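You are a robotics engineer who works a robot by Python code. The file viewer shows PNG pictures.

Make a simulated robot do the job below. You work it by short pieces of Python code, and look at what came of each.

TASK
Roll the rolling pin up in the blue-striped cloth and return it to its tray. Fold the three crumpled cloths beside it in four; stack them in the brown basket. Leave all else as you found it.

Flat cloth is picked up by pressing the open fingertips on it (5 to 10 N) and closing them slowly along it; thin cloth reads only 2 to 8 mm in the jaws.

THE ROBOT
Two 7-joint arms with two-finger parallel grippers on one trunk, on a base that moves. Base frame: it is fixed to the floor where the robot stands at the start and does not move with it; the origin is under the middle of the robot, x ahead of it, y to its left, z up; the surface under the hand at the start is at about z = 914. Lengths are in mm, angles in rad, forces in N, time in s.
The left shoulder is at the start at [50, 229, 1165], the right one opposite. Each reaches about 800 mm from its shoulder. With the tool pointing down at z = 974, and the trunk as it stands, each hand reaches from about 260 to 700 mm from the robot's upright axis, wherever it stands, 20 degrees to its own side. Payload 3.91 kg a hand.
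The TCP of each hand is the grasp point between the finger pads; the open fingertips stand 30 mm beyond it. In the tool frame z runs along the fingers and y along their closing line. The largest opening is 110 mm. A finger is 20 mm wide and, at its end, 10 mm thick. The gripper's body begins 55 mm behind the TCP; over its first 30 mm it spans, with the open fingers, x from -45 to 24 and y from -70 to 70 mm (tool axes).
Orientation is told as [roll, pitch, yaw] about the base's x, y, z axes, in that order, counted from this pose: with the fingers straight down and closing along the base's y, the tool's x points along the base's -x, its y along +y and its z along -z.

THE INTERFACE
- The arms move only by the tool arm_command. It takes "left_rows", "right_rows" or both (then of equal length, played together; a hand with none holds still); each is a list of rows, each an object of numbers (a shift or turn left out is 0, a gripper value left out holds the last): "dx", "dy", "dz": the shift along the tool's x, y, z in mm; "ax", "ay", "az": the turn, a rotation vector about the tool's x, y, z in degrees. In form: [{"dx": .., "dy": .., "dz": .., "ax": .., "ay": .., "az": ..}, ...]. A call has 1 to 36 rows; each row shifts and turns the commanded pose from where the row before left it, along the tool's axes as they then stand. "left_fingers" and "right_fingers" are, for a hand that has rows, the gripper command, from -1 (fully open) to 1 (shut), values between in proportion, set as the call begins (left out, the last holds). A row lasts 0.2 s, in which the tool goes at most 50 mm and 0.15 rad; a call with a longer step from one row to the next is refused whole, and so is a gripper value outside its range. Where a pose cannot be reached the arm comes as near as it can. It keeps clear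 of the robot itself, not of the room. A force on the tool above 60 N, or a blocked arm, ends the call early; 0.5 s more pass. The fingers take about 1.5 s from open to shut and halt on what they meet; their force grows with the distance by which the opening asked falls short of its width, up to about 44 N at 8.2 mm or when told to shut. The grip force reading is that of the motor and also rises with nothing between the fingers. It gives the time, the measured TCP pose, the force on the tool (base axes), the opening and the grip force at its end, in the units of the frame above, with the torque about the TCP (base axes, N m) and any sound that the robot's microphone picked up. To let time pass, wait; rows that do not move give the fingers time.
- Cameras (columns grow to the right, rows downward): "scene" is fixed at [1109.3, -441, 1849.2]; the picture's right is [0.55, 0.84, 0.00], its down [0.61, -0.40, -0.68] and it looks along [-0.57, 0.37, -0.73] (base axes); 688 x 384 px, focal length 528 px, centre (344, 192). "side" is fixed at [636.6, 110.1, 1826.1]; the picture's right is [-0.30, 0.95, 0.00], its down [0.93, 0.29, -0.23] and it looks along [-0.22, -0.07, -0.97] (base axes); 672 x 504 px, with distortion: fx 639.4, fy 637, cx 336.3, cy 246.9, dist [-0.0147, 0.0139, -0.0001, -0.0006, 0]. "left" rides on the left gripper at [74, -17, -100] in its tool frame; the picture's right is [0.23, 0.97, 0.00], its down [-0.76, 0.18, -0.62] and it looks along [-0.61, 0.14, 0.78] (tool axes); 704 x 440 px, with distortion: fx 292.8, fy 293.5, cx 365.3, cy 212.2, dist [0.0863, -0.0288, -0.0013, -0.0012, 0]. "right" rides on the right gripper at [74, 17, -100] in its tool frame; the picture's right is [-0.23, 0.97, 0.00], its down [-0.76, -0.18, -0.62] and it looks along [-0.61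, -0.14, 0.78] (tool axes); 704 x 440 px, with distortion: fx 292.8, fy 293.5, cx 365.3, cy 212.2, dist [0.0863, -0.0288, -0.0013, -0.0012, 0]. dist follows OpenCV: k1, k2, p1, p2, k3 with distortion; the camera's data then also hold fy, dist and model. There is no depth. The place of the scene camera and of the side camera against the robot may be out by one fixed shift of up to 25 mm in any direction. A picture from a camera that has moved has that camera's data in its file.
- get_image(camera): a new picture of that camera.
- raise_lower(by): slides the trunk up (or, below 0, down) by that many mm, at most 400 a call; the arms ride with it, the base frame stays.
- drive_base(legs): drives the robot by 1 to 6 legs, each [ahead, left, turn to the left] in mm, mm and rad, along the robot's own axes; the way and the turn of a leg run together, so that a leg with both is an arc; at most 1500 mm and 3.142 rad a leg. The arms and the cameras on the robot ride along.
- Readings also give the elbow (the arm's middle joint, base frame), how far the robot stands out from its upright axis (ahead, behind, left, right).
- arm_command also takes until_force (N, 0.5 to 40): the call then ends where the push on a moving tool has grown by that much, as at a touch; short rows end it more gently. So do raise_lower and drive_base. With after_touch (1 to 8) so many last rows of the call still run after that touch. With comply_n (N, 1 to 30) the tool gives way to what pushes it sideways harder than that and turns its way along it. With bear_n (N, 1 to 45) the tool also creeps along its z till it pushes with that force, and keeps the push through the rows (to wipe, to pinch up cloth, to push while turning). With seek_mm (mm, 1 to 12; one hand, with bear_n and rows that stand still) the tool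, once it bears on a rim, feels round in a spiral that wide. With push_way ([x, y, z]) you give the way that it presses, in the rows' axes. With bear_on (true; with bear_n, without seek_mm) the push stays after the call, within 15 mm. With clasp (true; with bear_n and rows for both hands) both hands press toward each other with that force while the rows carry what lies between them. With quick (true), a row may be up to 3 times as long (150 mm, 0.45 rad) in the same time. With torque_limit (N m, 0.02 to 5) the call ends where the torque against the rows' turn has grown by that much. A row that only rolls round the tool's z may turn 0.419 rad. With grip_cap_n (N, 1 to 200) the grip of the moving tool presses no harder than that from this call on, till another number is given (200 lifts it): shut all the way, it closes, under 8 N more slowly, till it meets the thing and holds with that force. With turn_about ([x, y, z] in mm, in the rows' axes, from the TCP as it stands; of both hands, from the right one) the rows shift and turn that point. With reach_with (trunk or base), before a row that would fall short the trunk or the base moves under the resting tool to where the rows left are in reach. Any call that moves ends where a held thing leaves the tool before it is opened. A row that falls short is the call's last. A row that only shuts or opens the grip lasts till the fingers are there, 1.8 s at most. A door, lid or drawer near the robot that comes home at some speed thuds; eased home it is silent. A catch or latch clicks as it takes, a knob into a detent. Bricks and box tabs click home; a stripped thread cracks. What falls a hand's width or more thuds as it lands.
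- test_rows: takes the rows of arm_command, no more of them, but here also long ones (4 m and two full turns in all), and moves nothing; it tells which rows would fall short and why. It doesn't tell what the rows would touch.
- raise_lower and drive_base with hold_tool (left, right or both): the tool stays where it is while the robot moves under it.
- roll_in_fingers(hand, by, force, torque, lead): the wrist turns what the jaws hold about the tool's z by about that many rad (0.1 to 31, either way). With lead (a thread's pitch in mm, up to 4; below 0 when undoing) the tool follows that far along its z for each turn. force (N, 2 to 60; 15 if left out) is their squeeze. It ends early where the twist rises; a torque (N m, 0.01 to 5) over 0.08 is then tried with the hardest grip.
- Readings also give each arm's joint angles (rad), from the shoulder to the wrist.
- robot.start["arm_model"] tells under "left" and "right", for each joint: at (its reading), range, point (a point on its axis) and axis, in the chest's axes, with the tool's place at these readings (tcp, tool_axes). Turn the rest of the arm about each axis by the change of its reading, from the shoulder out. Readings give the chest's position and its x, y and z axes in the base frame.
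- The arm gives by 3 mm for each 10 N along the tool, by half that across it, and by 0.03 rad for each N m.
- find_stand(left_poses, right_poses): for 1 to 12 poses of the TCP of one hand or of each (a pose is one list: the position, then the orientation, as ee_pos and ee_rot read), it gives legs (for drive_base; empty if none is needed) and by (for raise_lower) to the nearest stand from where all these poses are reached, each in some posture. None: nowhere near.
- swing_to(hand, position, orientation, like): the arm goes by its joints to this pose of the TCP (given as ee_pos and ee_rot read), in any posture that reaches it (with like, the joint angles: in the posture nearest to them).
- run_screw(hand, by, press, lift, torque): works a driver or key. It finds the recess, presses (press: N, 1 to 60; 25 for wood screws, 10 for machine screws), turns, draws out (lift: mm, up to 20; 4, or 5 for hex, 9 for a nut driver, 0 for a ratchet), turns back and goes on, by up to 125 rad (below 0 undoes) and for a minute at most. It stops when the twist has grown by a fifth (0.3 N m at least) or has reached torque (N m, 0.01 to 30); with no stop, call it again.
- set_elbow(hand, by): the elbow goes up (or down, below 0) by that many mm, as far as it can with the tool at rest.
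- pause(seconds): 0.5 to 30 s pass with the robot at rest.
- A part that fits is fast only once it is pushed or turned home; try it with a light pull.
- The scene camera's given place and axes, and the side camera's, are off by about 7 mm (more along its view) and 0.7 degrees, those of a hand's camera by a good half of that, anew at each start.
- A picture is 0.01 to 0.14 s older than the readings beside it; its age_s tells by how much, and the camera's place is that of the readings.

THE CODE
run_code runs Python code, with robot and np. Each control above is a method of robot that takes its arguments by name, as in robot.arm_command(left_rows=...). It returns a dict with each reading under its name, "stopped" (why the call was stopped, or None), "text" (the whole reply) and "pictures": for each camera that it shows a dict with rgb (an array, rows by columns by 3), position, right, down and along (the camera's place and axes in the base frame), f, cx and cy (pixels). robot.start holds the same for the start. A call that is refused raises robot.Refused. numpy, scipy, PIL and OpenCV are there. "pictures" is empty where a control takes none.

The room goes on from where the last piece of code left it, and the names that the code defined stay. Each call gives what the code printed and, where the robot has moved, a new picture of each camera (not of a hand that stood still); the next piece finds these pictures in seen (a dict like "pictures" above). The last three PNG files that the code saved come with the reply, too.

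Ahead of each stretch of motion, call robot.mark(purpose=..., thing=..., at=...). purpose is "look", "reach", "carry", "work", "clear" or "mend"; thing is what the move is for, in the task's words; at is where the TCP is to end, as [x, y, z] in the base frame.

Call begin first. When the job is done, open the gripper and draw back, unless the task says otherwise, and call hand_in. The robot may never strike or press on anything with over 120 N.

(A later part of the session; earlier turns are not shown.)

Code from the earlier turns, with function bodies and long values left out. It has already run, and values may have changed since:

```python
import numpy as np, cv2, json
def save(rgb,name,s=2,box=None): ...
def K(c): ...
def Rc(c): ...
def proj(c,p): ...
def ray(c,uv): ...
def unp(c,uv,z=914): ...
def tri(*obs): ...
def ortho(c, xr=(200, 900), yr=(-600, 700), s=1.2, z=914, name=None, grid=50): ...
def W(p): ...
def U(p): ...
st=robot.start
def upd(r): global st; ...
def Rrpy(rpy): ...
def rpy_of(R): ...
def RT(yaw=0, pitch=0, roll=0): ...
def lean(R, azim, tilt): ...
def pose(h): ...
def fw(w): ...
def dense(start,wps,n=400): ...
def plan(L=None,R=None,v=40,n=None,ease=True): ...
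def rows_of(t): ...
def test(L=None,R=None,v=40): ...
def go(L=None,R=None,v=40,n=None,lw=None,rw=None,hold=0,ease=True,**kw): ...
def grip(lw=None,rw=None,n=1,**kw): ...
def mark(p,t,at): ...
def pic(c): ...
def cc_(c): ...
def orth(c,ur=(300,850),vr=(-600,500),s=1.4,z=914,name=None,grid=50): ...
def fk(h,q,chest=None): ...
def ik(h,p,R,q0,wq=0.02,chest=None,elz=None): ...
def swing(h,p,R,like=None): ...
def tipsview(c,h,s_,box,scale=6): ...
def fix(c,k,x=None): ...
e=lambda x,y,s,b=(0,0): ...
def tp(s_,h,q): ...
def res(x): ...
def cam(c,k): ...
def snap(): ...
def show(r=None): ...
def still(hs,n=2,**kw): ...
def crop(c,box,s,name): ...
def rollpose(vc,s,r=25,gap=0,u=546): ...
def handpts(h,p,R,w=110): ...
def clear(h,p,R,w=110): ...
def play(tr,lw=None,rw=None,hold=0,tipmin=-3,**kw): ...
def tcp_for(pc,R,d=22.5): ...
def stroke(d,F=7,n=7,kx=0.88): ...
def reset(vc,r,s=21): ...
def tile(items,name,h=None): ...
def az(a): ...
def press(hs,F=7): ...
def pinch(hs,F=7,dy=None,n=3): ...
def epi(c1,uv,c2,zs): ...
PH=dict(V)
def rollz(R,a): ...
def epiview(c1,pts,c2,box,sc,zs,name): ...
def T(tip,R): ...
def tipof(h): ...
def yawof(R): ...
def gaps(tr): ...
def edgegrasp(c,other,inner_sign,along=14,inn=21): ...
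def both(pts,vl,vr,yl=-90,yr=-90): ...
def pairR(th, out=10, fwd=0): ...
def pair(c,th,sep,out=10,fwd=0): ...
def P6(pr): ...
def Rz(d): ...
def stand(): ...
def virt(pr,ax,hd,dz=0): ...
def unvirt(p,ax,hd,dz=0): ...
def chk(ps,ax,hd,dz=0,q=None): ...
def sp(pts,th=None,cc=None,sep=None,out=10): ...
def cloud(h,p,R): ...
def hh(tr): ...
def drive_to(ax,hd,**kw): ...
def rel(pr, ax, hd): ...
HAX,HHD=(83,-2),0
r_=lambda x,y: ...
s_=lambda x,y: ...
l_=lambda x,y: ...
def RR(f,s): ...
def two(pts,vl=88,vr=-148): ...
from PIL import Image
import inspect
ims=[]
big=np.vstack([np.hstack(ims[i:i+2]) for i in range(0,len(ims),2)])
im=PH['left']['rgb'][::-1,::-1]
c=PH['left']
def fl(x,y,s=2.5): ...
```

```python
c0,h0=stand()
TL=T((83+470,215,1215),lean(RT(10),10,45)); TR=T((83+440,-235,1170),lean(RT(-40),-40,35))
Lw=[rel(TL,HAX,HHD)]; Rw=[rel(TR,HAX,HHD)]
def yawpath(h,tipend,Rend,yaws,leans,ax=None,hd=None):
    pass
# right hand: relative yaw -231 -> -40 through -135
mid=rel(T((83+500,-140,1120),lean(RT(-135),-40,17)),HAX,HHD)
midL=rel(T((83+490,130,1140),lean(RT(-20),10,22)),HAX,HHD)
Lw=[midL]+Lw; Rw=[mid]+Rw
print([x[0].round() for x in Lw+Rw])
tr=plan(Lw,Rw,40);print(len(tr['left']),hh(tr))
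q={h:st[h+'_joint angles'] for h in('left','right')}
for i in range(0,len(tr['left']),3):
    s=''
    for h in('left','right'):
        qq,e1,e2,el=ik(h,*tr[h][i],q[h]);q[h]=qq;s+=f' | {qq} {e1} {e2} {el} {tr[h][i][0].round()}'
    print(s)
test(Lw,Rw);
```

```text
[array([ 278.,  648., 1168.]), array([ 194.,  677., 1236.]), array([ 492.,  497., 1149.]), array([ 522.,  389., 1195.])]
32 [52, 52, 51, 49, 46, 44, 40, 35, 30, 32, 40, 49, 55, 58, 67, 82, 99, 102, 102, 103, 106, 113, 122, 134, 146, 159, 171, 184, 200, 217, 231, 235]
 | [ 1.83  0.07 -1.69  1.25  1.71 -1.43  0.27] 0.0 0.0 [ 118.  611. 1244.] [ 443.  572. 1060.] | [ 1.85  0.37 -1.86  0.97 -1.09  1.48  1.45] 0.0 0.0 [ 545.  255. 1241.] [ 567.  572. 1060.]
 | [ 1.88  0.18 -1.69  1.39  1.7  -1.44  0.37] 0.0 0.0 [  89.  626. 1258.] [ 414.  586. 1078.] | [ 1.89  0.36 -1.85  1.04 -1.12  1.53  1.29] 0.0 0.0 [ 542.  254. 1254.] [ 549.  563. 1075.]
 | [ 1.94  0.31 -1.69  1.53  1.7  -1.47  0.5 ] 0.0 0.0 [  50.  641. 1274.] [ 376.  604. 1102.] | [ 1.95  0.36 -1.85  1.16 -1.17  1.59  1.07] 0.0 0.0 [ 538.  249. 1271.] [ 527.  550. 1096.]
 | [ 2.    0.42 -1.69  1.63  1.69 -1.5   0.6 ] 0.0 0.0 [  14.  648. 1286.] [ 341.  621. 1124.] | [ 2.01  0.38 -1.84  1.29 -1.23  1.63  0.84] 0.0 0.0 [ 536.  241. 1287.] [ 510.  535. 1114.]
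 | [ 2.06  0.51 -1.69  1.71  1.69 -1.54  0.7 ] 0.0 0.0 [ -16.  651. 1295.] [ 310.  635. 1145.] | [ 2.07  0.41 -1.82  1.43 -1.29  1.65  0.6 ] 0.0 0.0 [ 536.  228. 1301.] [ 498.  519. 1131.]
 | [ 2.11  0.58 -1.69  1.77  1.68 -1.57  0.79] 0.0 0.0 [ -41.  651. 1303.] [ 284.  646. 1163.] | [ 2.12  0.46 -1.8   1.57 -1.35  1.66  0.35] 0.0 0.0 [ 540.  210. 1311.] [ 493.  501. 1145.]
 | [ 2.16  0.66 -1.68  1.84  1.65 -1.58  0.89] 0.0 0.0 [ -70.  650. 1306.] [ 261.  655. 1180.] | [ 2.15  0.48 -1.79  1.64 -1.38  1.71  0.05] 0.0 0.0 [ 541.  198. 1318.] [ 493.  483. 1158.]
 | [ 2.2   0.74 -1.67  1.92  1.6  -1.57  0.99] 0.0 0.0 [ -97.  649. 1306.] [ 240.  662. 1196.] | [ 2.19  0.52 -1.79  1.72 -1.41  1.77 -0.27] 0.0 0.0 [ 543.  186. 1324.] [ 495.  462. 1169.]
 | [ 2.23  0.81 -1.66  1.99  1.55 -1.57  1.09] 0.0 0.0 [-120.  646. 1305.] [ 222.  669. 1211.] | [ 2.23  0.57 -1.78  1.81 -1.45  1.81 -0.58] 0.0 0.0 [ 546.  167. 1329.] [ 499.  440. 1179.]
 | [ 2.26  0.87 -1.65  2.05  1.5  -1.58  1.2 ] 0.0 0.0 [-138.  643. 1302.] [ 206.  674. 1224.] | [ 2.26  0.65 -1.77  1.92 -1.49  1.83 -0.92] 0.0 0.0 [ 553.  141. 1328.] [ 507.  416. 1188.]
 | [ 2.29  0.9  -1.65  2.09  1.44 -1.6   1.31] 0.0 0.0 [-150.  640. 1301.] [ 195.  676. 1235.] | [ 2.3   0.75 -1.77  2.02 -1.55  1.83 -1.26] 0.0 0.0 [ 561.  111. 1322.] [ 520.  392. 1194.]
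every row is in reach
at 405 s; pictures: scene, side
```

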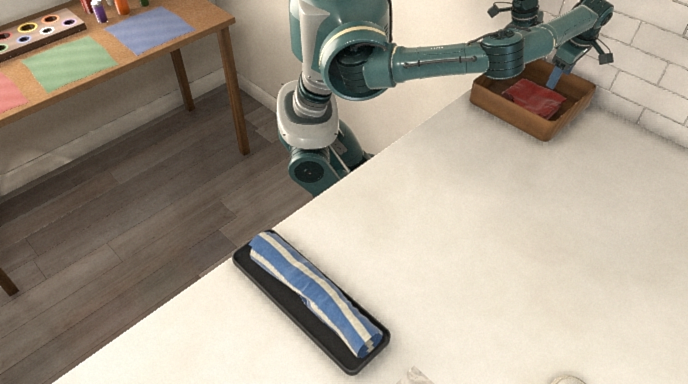

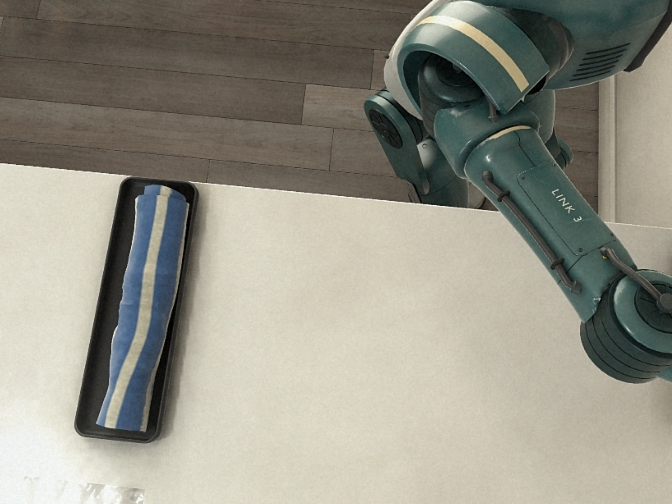

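```python
AX1,HD1=(-150,-100),-62
mark('reach','third crumpled cloth (green)',unvirt(pose('right')[0],AX1,HD1))
drive_to(AX1,HD1);show();print(stand())
if st['stopped'] is None:
    Lw=[rel(T((83+490,130,1140),lean(RT(-20),10,22)),HAX,HHD),rel(TL,HAX,HHD)]
    Rw=[rel(T((83+520,-160,1120),lean(RT(-135),-40,17)),HAX,HHD),rel(TR,HAX,HHD)]
    tr=plan(Lw,Rw,40);print(hh(tr))
    mark('reach','third crumpled cloth (green)',Rw[-1][0])
    play(tr);show();print(st['stands out'])
V=snap()
def look(V,name='a.png',s=1.5):
    a=np.vstack([V['left']['rgb'][::-1,::-1],V['right']['rgb'][::-1,::-1]])
    Image.fromarray(a).resize((int(704*s),int(880*s)),Image.LANCZOS).save(name)
def big(c,name,s=2.2): Image.fromarray(c['rgb'][::-1,::-1]).resize((int(704*s),int(440*s)),Image.LANCZOS).save(name)
big(V['left'],'a.png');big(V['right'],'b.png');ROOM=[V]
```

```text
leg [-243.4 -369.5] -1.984
l [  42.3 -580.5 1059.8] rpy [   6.1   -9.1 -115.4] F [0.2 0.3 0.1] w 63.8 g 0.1 el [ 212. -301. 1244.] q [ 1.83  0.07 -1.69  1.25  1.71 -1.44  0.26]
r [  -9.5 -692.7 1059.6] rpy [-6.3 -8.9 66.4] F [-0.2  0.   0. ] w 63.7 g 0.1 el [-289. -542. 1241.] q [ 1.85  0.37 -1.86  0.97 -1.09  1.48  1.45]
 t 410.4 chest [-154.  -95. 1166.] ['stops so far: 1, the hardest at 68 N', 'cut short: leg 1']
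(array([-153.95286167,  -94.90266795,    0.        ]), np.float64(-62.840421528249045))
[52, 54, 55, 57, 58, 58, 57, 55, 53, 55, 63, 74, 82, 86, 91, 101, 115, 127, 124, 123, 124, 128, 135, 145, 157, 168, 180, 191, 205, 220, 232, 235]
l [ 240.6 -396.9 1236.2] rpy [  0.3 -44.8 -52.9] F [-0.1  0.   0.4] w 63.8 g 0.0 el [ 350.  -69. 1302.] q [ 2.3   0.9  -1.65  2.1   1.44 -1.6   1.32]
r [-155.8 -575.8 1194.5] rpy [   0.2  -34.9 -102.9] F [-0.1  0.3 -0.1] w 63.7 g 0.0 el [-432. -489. 1330.] q [ 2.35  0.76 -1.82  2.03 -1.53  1.78 -1.3 ]
 t 416.9 chest [-154.  -95. 1166.] ['stops so far: 1, the hardest at 68 N']
[480.0, 300.0, 520.0, 490.0]
at 417 s; pictures: scene, right, left, side, a.png, b.png
```

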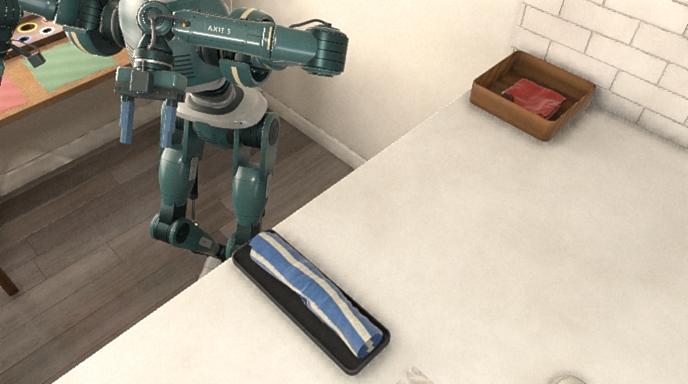

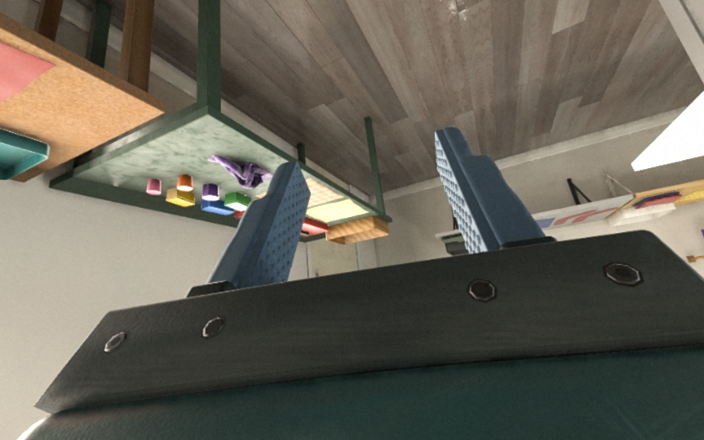

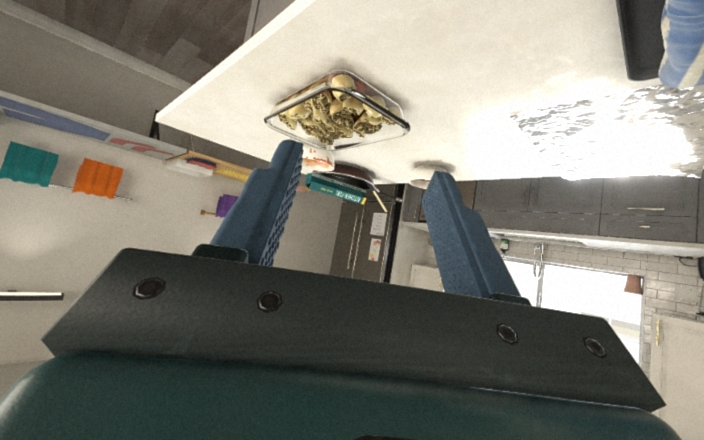

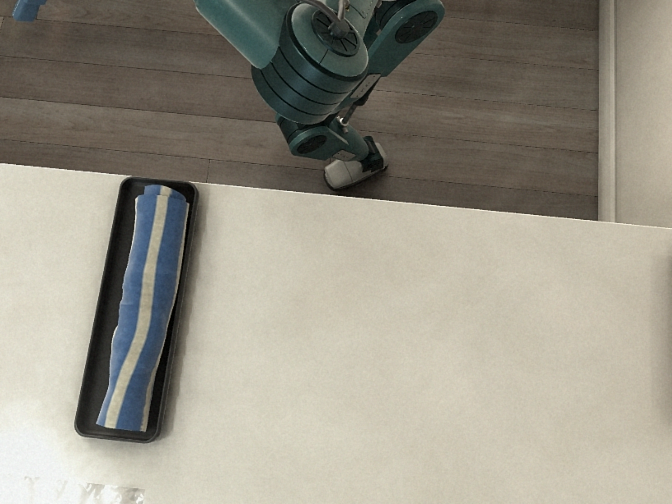

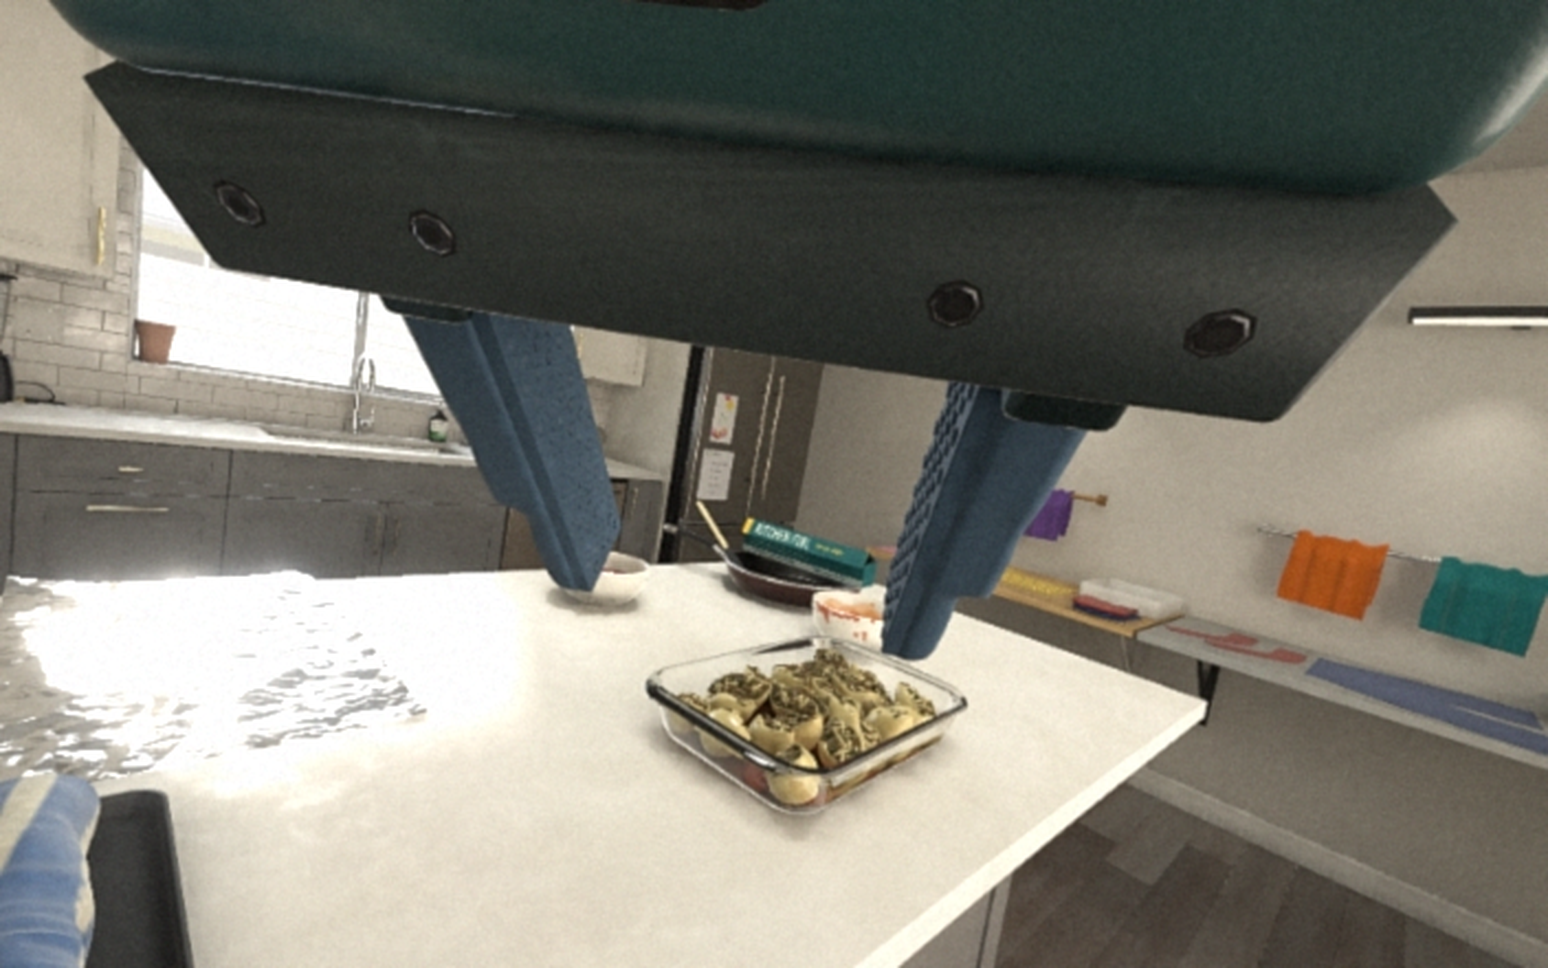

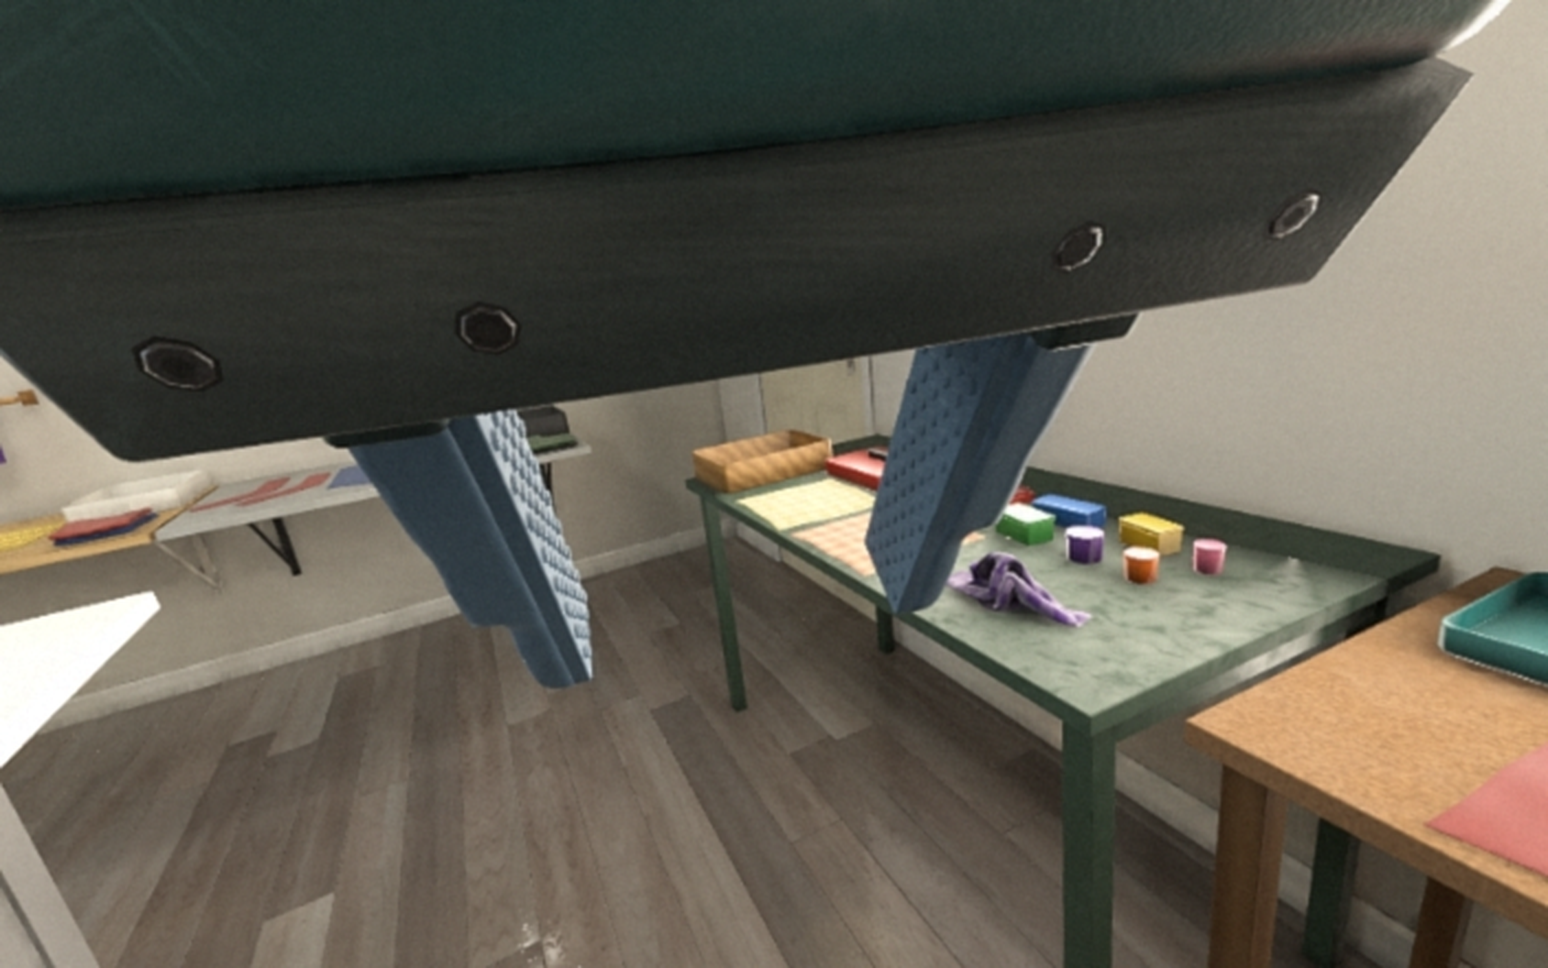

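```python
def fcrop(c,box,s):
    return Image.fromarray(c['rgb'][::-1,::-1]).crop(box).resize((int((box[2]-box[0])*s),int((box[3]-box[1])*s)),Image.BICUBIC)
a=fcrop(V['right'],(410,230,510,300),8);b=fcrop(PH['left'],(0,300,100,370),8)
o=Image.new('RGB',(1600,560));o.paste(a,(0,0));o.paste(b,(800,0));o.save('a.png')
cl,cr=V['left'],V['right']
def ff(c,x,y,z,s=2.2): return unp(c,[fl(x,y,s)],z)[0].round()
print('corner',ff(cl,1205,702,914),ff(cr,152,594,914),tri((cl,fl(1205,702,2.2)),(cr,fl(152,594,2.2))))
print('end edge',ff(cl,960,613,914))
print('wall floor',ff(cl,1125,790,0),ff(cl,1540,960,0),ff(cr,60,730,0),ff(cr,440,620,0),ff(cr,700,552,0))
print('green table leg',ff(cr,738,710,0),ff(cr,886,652,0))
for z in(720,760,800): print(z,'table corners',ff(cr,1088,718,z),ff(cr,688,484,z),ff(cr,1190,722,z),'purple',ff(cr,950,585,z),ff(cr,1088,620,z))
print('shelf',tri((cl,fl(1132,632,2.2)),(cr,fl(152,538,2.2))))
print('dish',ff(cl,800,812,914),ff(cl,665,735,914),ff(cl,950,742,914))
```

```text
corner [  354. -1616.   914.] [  373. -1699.   914.] (array([  362.2, -1669.7,   911. ]), [10.4, 10.4])
end edge [  786. -1628.   914.]
wall floor [  806. -3362.     0.] [ -279. -3557.     0.] [ 1521. -3560.     0.] [  235. -3585.     0.] [-1018. -3520.     0.]
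green table leg [ -658. -2161.    -0.] [-1228. -2172.     0.]
720 table corners [-683. -939.  720.] [ -653. -2296.   720.] [-764. -882.  720.] purple [ -791. -1293.   720.] [ -864. -1090.   720.]
760 table corners [-639. -903.  760.] [ -611. -2154.   760.] [-714. -850.  760.] purple [ -738. -1229.   760.] [ -806. -1042.   760.]
800 table corners [-595. -867.  800.] [ -569. -2011.   800.] [-664. -818.  800.] purple [ -686. -1165.   800.] [-748. -994.  800.]
shelf (array([  748.1, -2750.1,   777.3]), [17.3, 17.3])
dish [ 481. -764.  914.] [ 645. -734.  914.] [  483. -1036.   914.]
at 417 s; pictures: a.png
```

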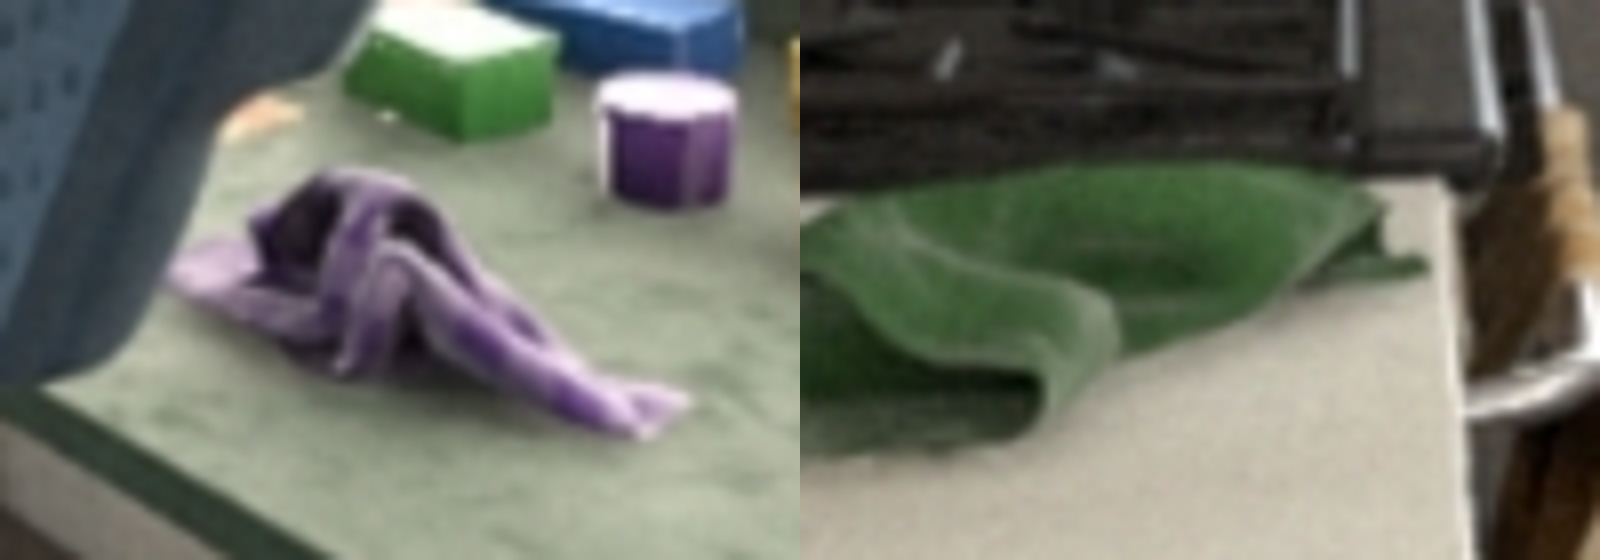

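```python
AX1,HD1=(-140,-640),-90
mark('reach','third crumpled cloth (green)',unvirt(pose('right')[0],AX1,HD1))
drive_to(AX1,HD1);show();print(stand())
V=snap();big(V['left'],'a.png');big(V['right'],'b.png');ROOM.append(V)
```

```text
leg [ 538.1 -116. ] -0.474
l [   75.2 -1091.6  1236.8] rpy [  0.3 -44.8 -80. ] F [-0.   0.4  0.3] w 63.8 g 0.1 el [ 322. -850. 1302.] q [ 2.3   0.9  -1.65  2.09  1.44 -1.6   1.32]
r [ -358.9 -1070.2  1194.6] rpy [   0.3  -34.9 -130.2] F [-0.3  0.4 -0.3] w 63.7 g 0.1 el [-565. -868. 1330.] q [ 2.35  0.75 -1.82  2.03 -1.53  1.78 -1.3 ]
 t 420.2 chest [-138. -643. 1166.] ['stops so far: 1, the hardest at 68 N']
(array([-138.2428487 , -643.08031752,    0.        ]), np.float64(-89.89081549487152))
at 420 s; pictures: scene, right, left, side, a.png, b.png
```

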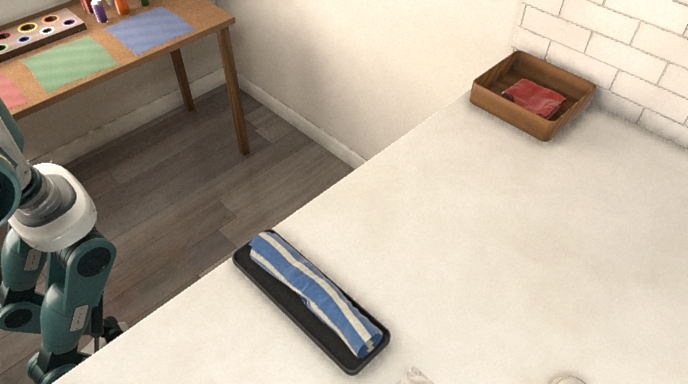

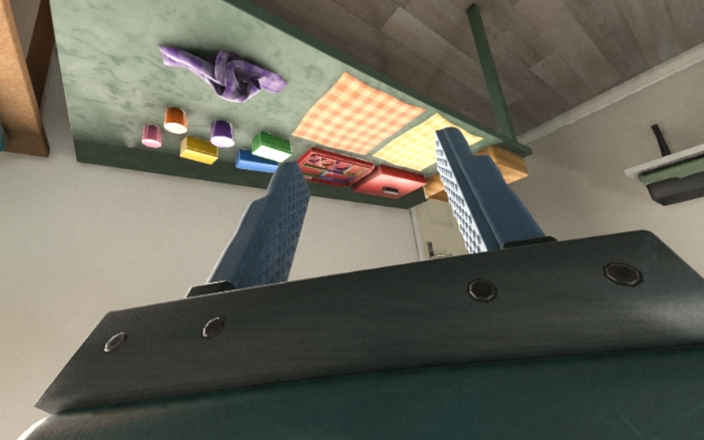

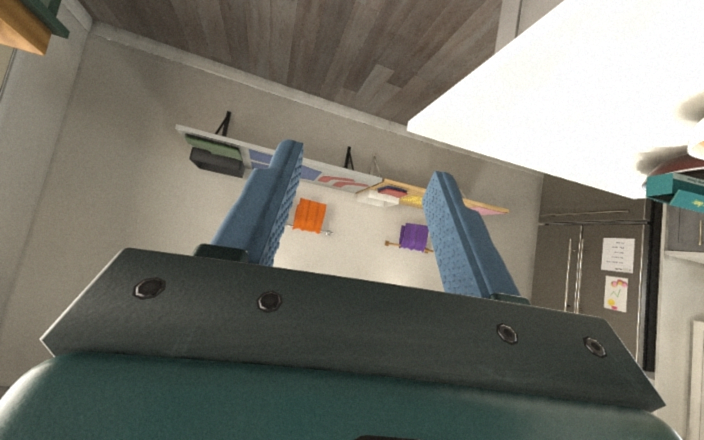

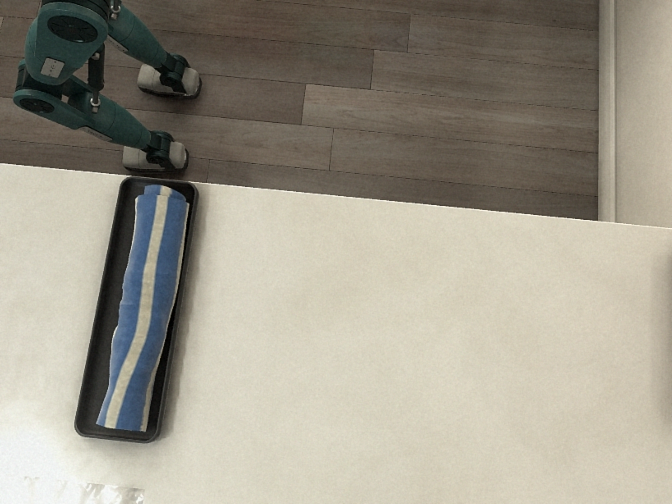

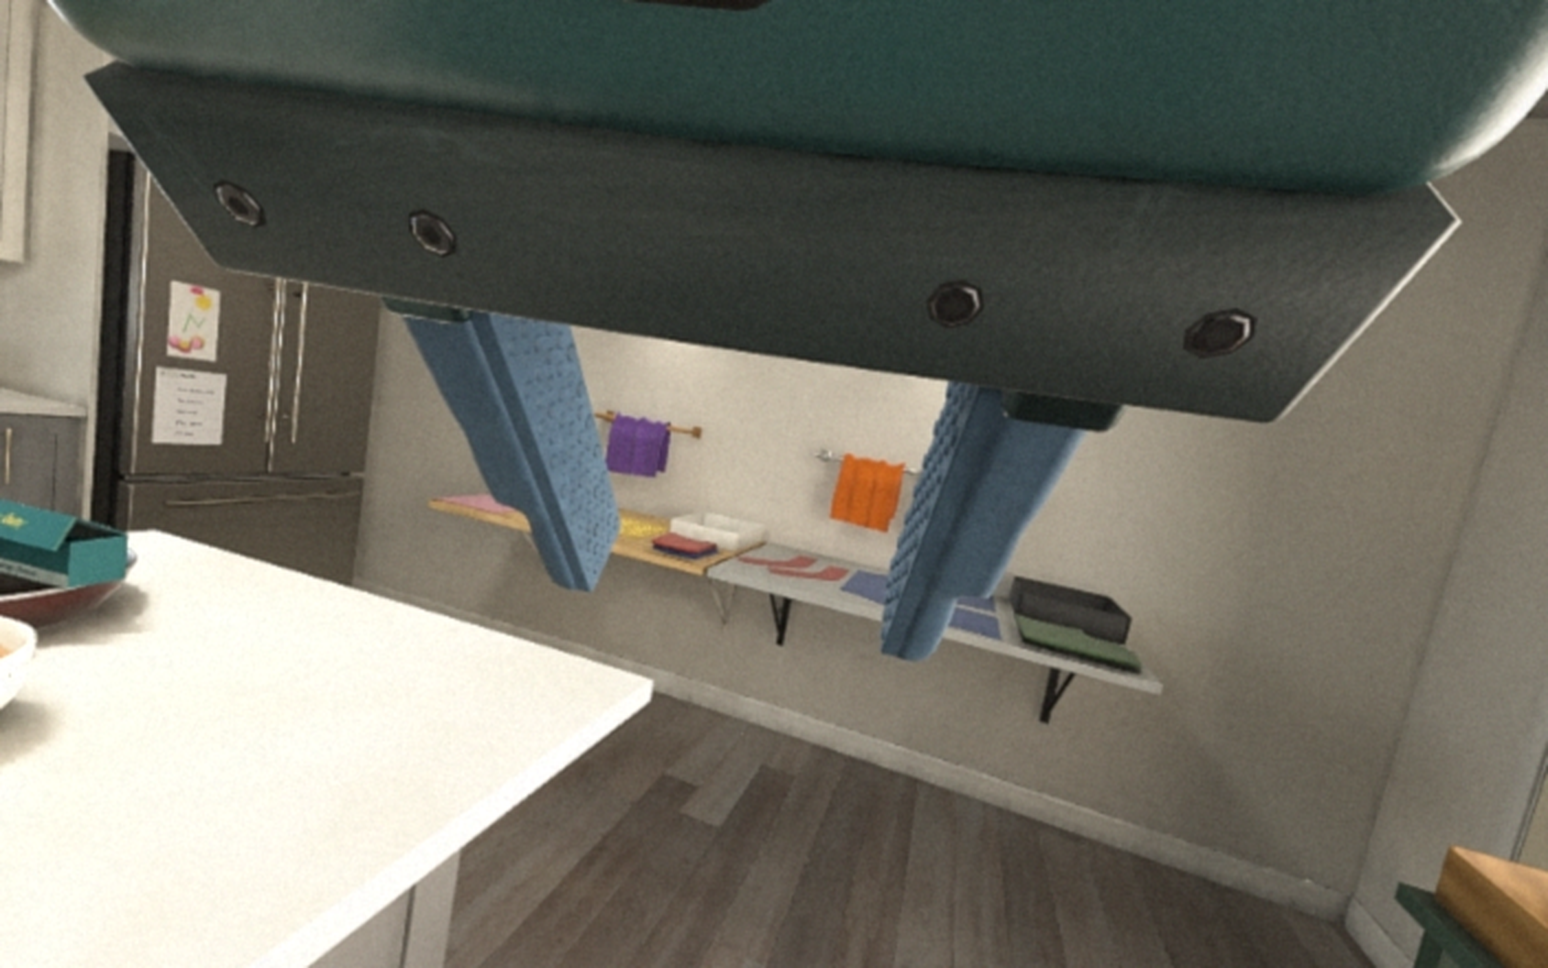

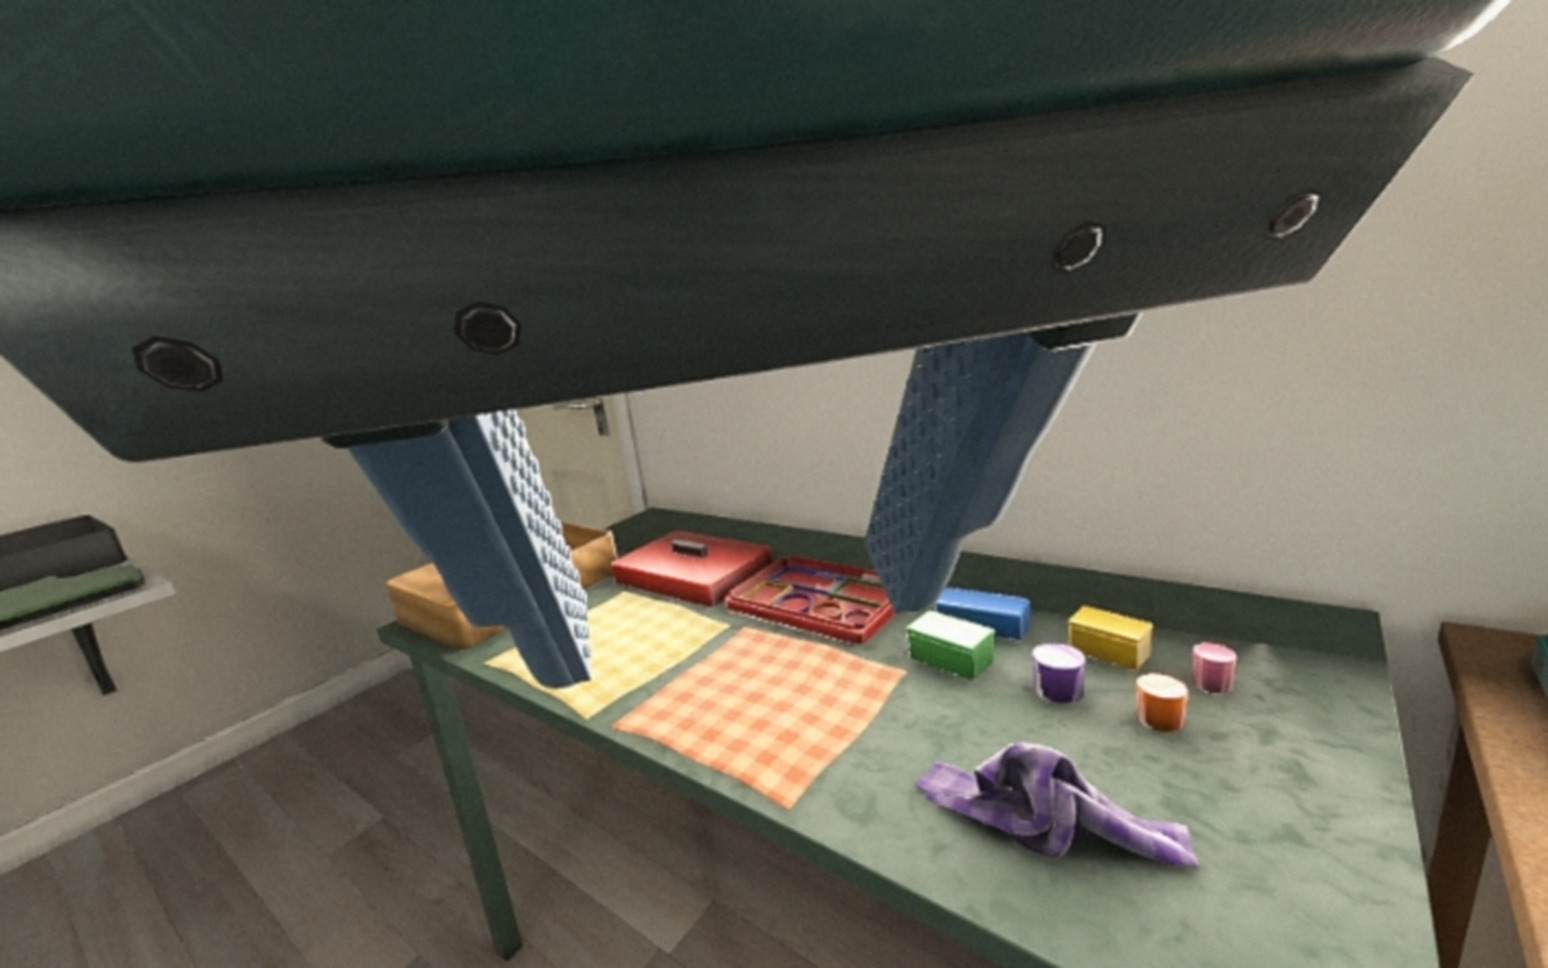

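```python
l0,r0=ROOM[0]['left'],ROOM[0]['right'];l1,r1=V['left'],V['right']
F2=lambda x,y:fl(x,y,2.2)
print('corner',tri((l0,F2(1205,702)),(l1,F2(652,682))),ff(l1,652,682,914),'far corner',ff(l1,155,531,914))
print('shelf joint',tri((l0,F2(1132,632)),(l1,F2(706,569)),(r0,F2(152,538))))
print('shelf right end',tri((r0,F2(590,446)),(l1,F2(1160,685)),(r1,F2(173,585))))
print('wall',ff(l1,660,697,0),ff(l1,1340,930,0),'shelf left end',ff(l1,430,503,770))
print('green table far corner',tri((r0,F2(688,484)),(r1,F2(378,630))),'leg',ff(r1,508,958,0))
print('fridge', tri((l0,F2(712,417)),(l1,F2(190,320))), tri((PH['left'],fl(955,655)),(l1,F2(193,320))))
print('pan handle',tri((PH['left'],fl(1040,838)),(l0,F2(668,528))))
```

```text
corner (array([  374.5, -1732.5,   887.1]), [3.8, 3.8]) [  354. -1683.   914.] far corner [ 1288. -1700.   914.]
shelf joint (array([  784.2, -2890.9,   751.6]), [19.9, 14.9, 21.7])
shelf right end (array([ -468.8, -2772. ,   797.2]), [11.3, 16.9, 14.8])
wall [ 1116. -3478.     0.] [-1235. -3454.     0.] shelf left end [ 1853. -2844.   770.]
green table far corner (array([ -660.3, -2306.8,   716.5]), [4.0, 4.0]) leg [ -668. -2154.     0.]
fridge (array([ 3100.8, -2830.3,  1258.3]), [24.5, 24.5]) (array([ 2707.4, -2601.5,  1267.6]), [13.3, 13.3])
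pan handle (array([ 1275.2, -1190.7,   988.6]), [0.8, 0.8])
at 420 s; pictures: none, as the robot has not moved
```

```python
def legs_to(wps):
    c,h0=stand();out=[]
    for ax,hd in wps:
        d=Rz(-h0)@(np.r_[ax,0]-c);t=np.radians(hd-h0)
        k=1 if abs(t)<1e-4 else 2*np.sin(t/2)/t
        a=Rz(-np.degrees(t)/2)@d/k
        out.append([float(a[0]),float(a[1]),float(t)]);c=np.r_[ax,0.];h0=hd
    print(np.round(out,2).tolist());return out
def drive_path(wps,purpose,thing,hand='right',**kw):
    mark(purpose,thing,unvirt(pose(hand)[0],*wps[-1]))
    return upd(robot.drive_base(legs=legs_to(wps),**kw))
G='third crumpled cloth (green)'
drive_path([((-138,-1700),-90),((8,-2054),-45)],'reach',G);show();print(stand())
V=snap();big(V['left'],'a.png');big(V['right'],'b.png');ROOM.append(V)
```

```text
[[1056.92, -0.76, -0.0], [392.95, -0.6, 0.79]]
l [  464.  -2254.   1236.4] rpy [  0.3 -44.7 -36.4] F [0.1 0.2 0.4] w 63.8 g 0.0 el [  475. -1908.  1302.] q [ 2.3   0.9  -1.65  2.09  1.44 -1.6   1.32]
r [  134.4 -2537.5  1194.5] rpy [  0.3 -34.9 -86.6] F [-0.4  0.2 -0.4] w 63.7 g 0.0 el [ -155. -2533.  1330.] q [ 2.35  0.75 -1.82  2.03 -1.53  1.78 -1.3 ]
 t 428.1 chest [   -0. -2076.  1166.] ['stops so far: 1, the hardest at 68 N']
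(array([   -0.15955077, -2075.61495334,     0.        ]), np.float64(-46.33139118245582))
at 428 s; pictures: scene, right, left, side, a.png, b.png
```

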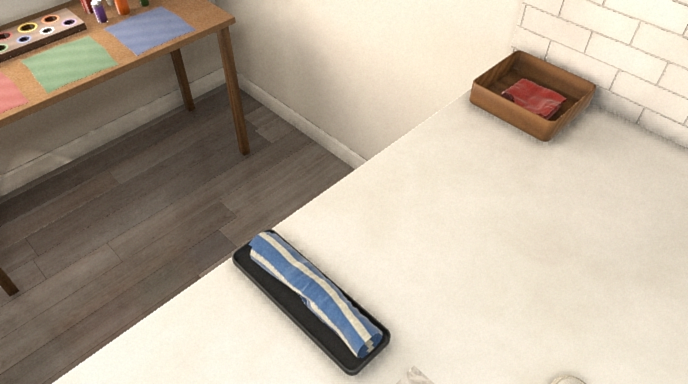

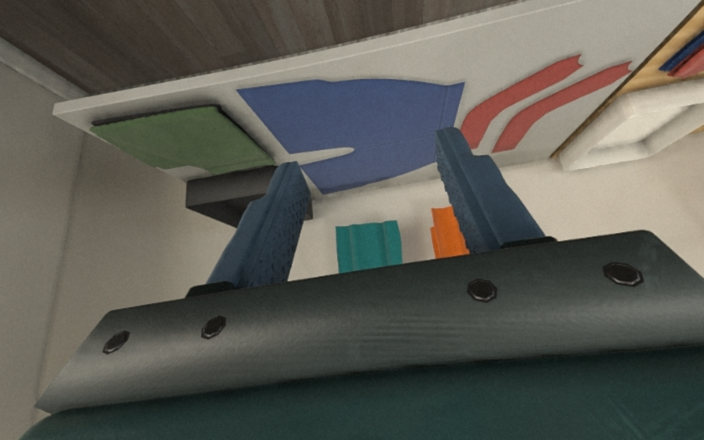

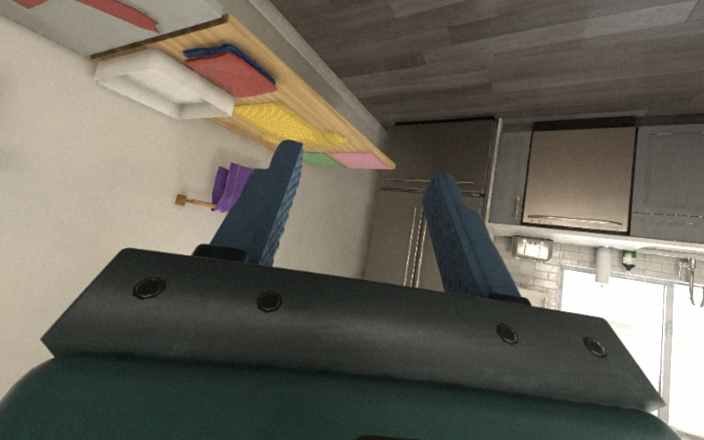

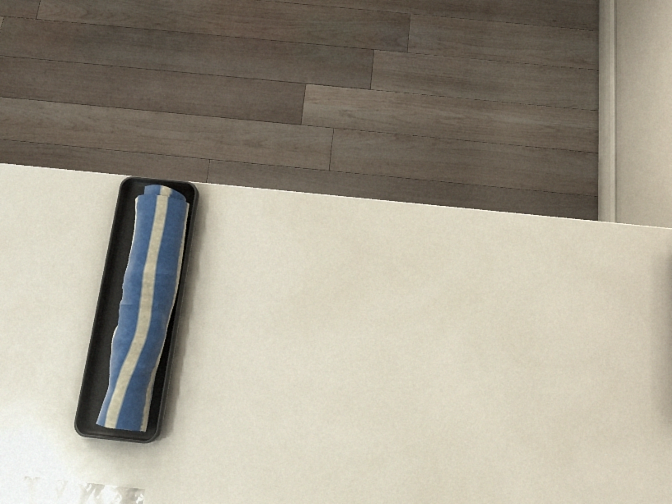

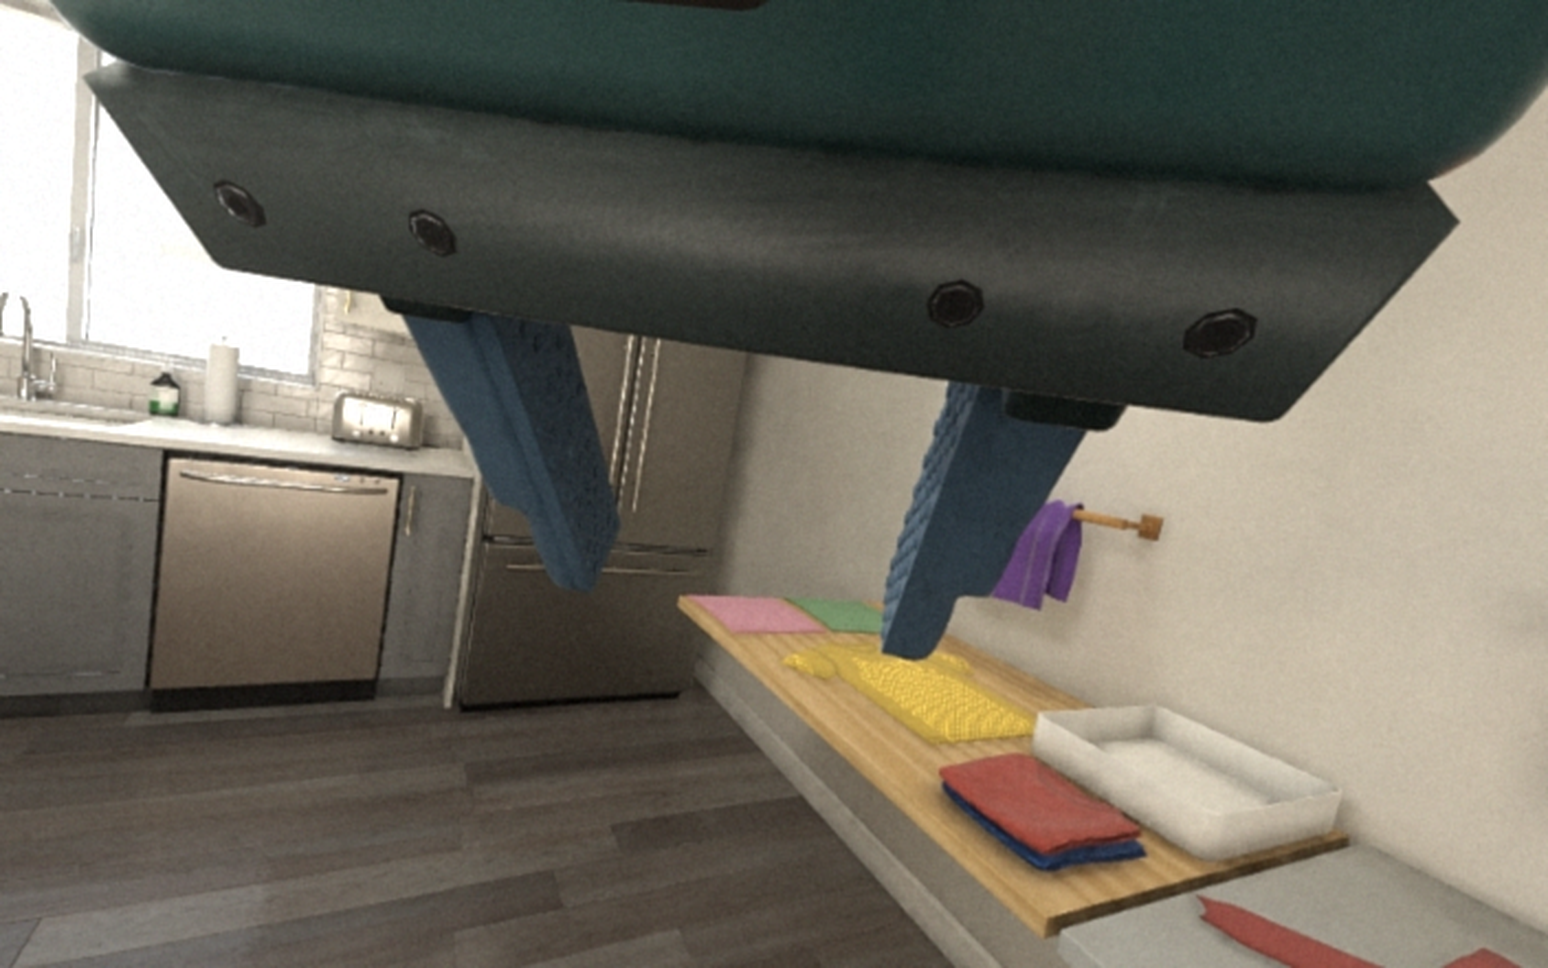

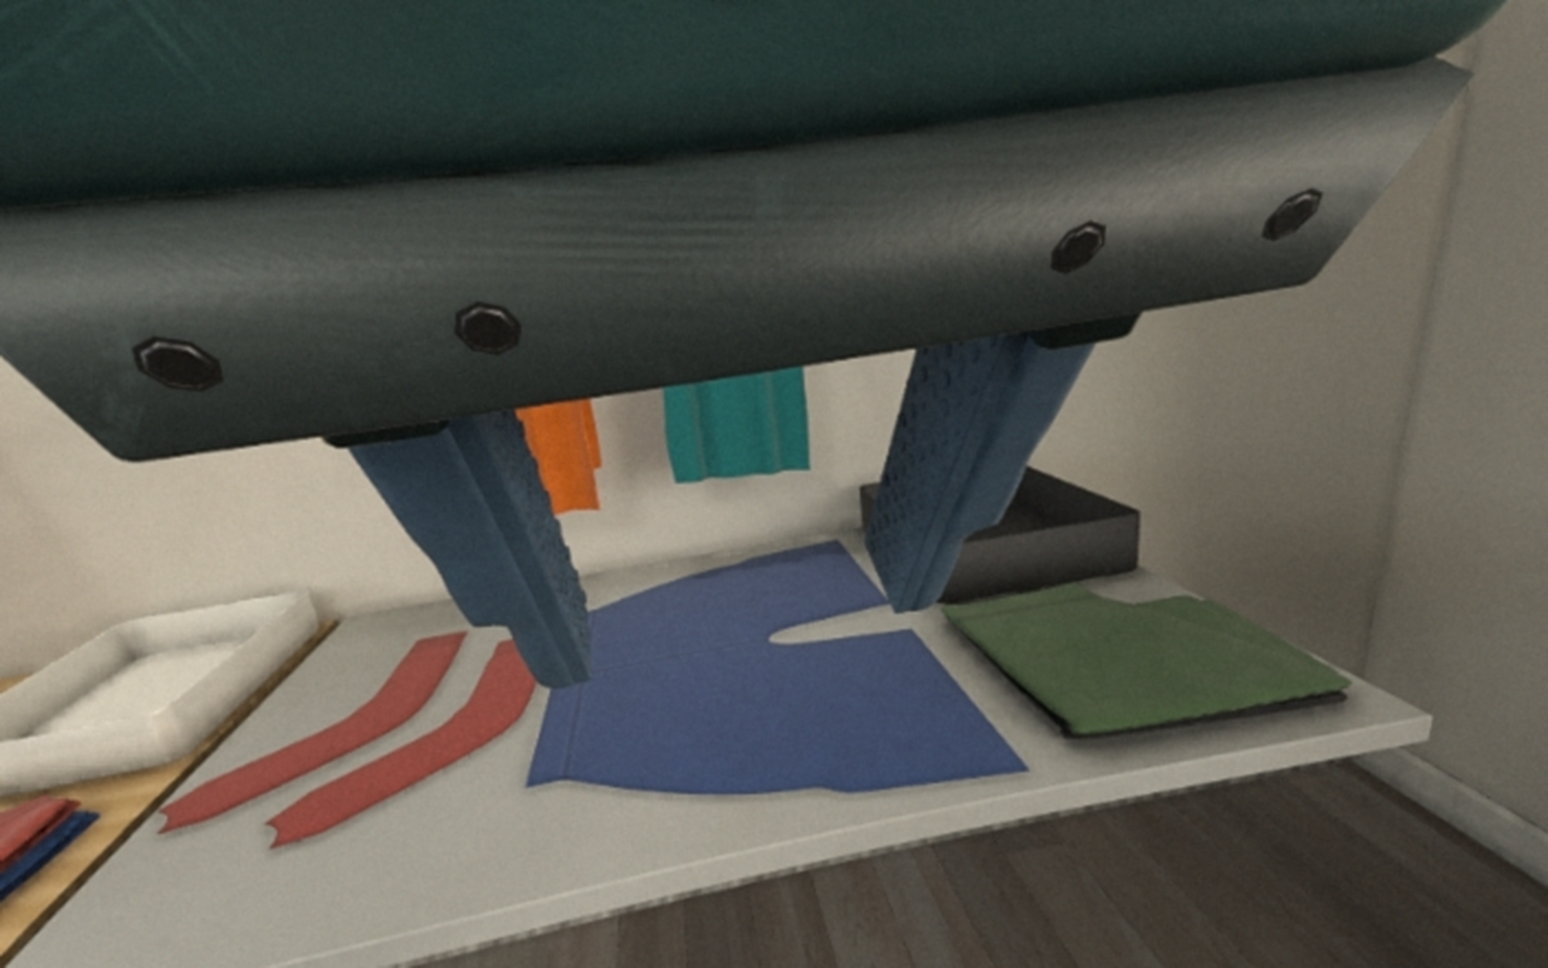

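```python
l2=V['left'];print('far counter toe',ff(l2,150,712,0),ff(l2,450,708,0),'shelf',tri((l2,F2(1046,922)),(l1,F2(706,569))))
drive_path([((362,-2230),0),((1330,-2230),0),((1850,-1710),90)],'reach',G);show();print(stand())
V=snap();big(V['left'],'a.png');big(V['right'],'b.png');ROOM.append(V)
```

```text
far counter toe [ 3043. -1566.     0.] [ 2902. -2437.     0.] shelf (array([  760.5, -2859. ,   766.1]), [4.4, 4.4])
[[404.63, 0.55, 0.81], [968.0, 0.0, 0.0], [816.81, -0.0, 1.57]]
l [ 1621.9 -1268.   1236.9] rpy [  0.3 -44.8  99.9] F [-0.1 -0.4  0.5] w 63.8 g 0.1 el [ 1375. -1509.  1302.] q [ 2.3   0.9  -1.65  2.09  1.44 -1.6   1.32]
r [ 2056.5 -1290.3  1194.6] rpy [  0.3 -34.9  49.7] F [ 0.1 -0.5 -0.4] w 63.7 g 0.1 el [ 2262. -1492.  1330.] q [ 2.35  0.75 -1.82  2.03 -1.53  1.78 -1.3 ]
 t 439.2 chest [ 1835. -1717.  1166.] ['stops so far: 1, the hardest at 68 N', 'cut short: leg 3']
(array([ 1834.71819885, -1717.01639794,     0.        ]), np.float64(90.01030333089916))
at 439 s; pictures: scene, right, left, side, a.png, b.png
```

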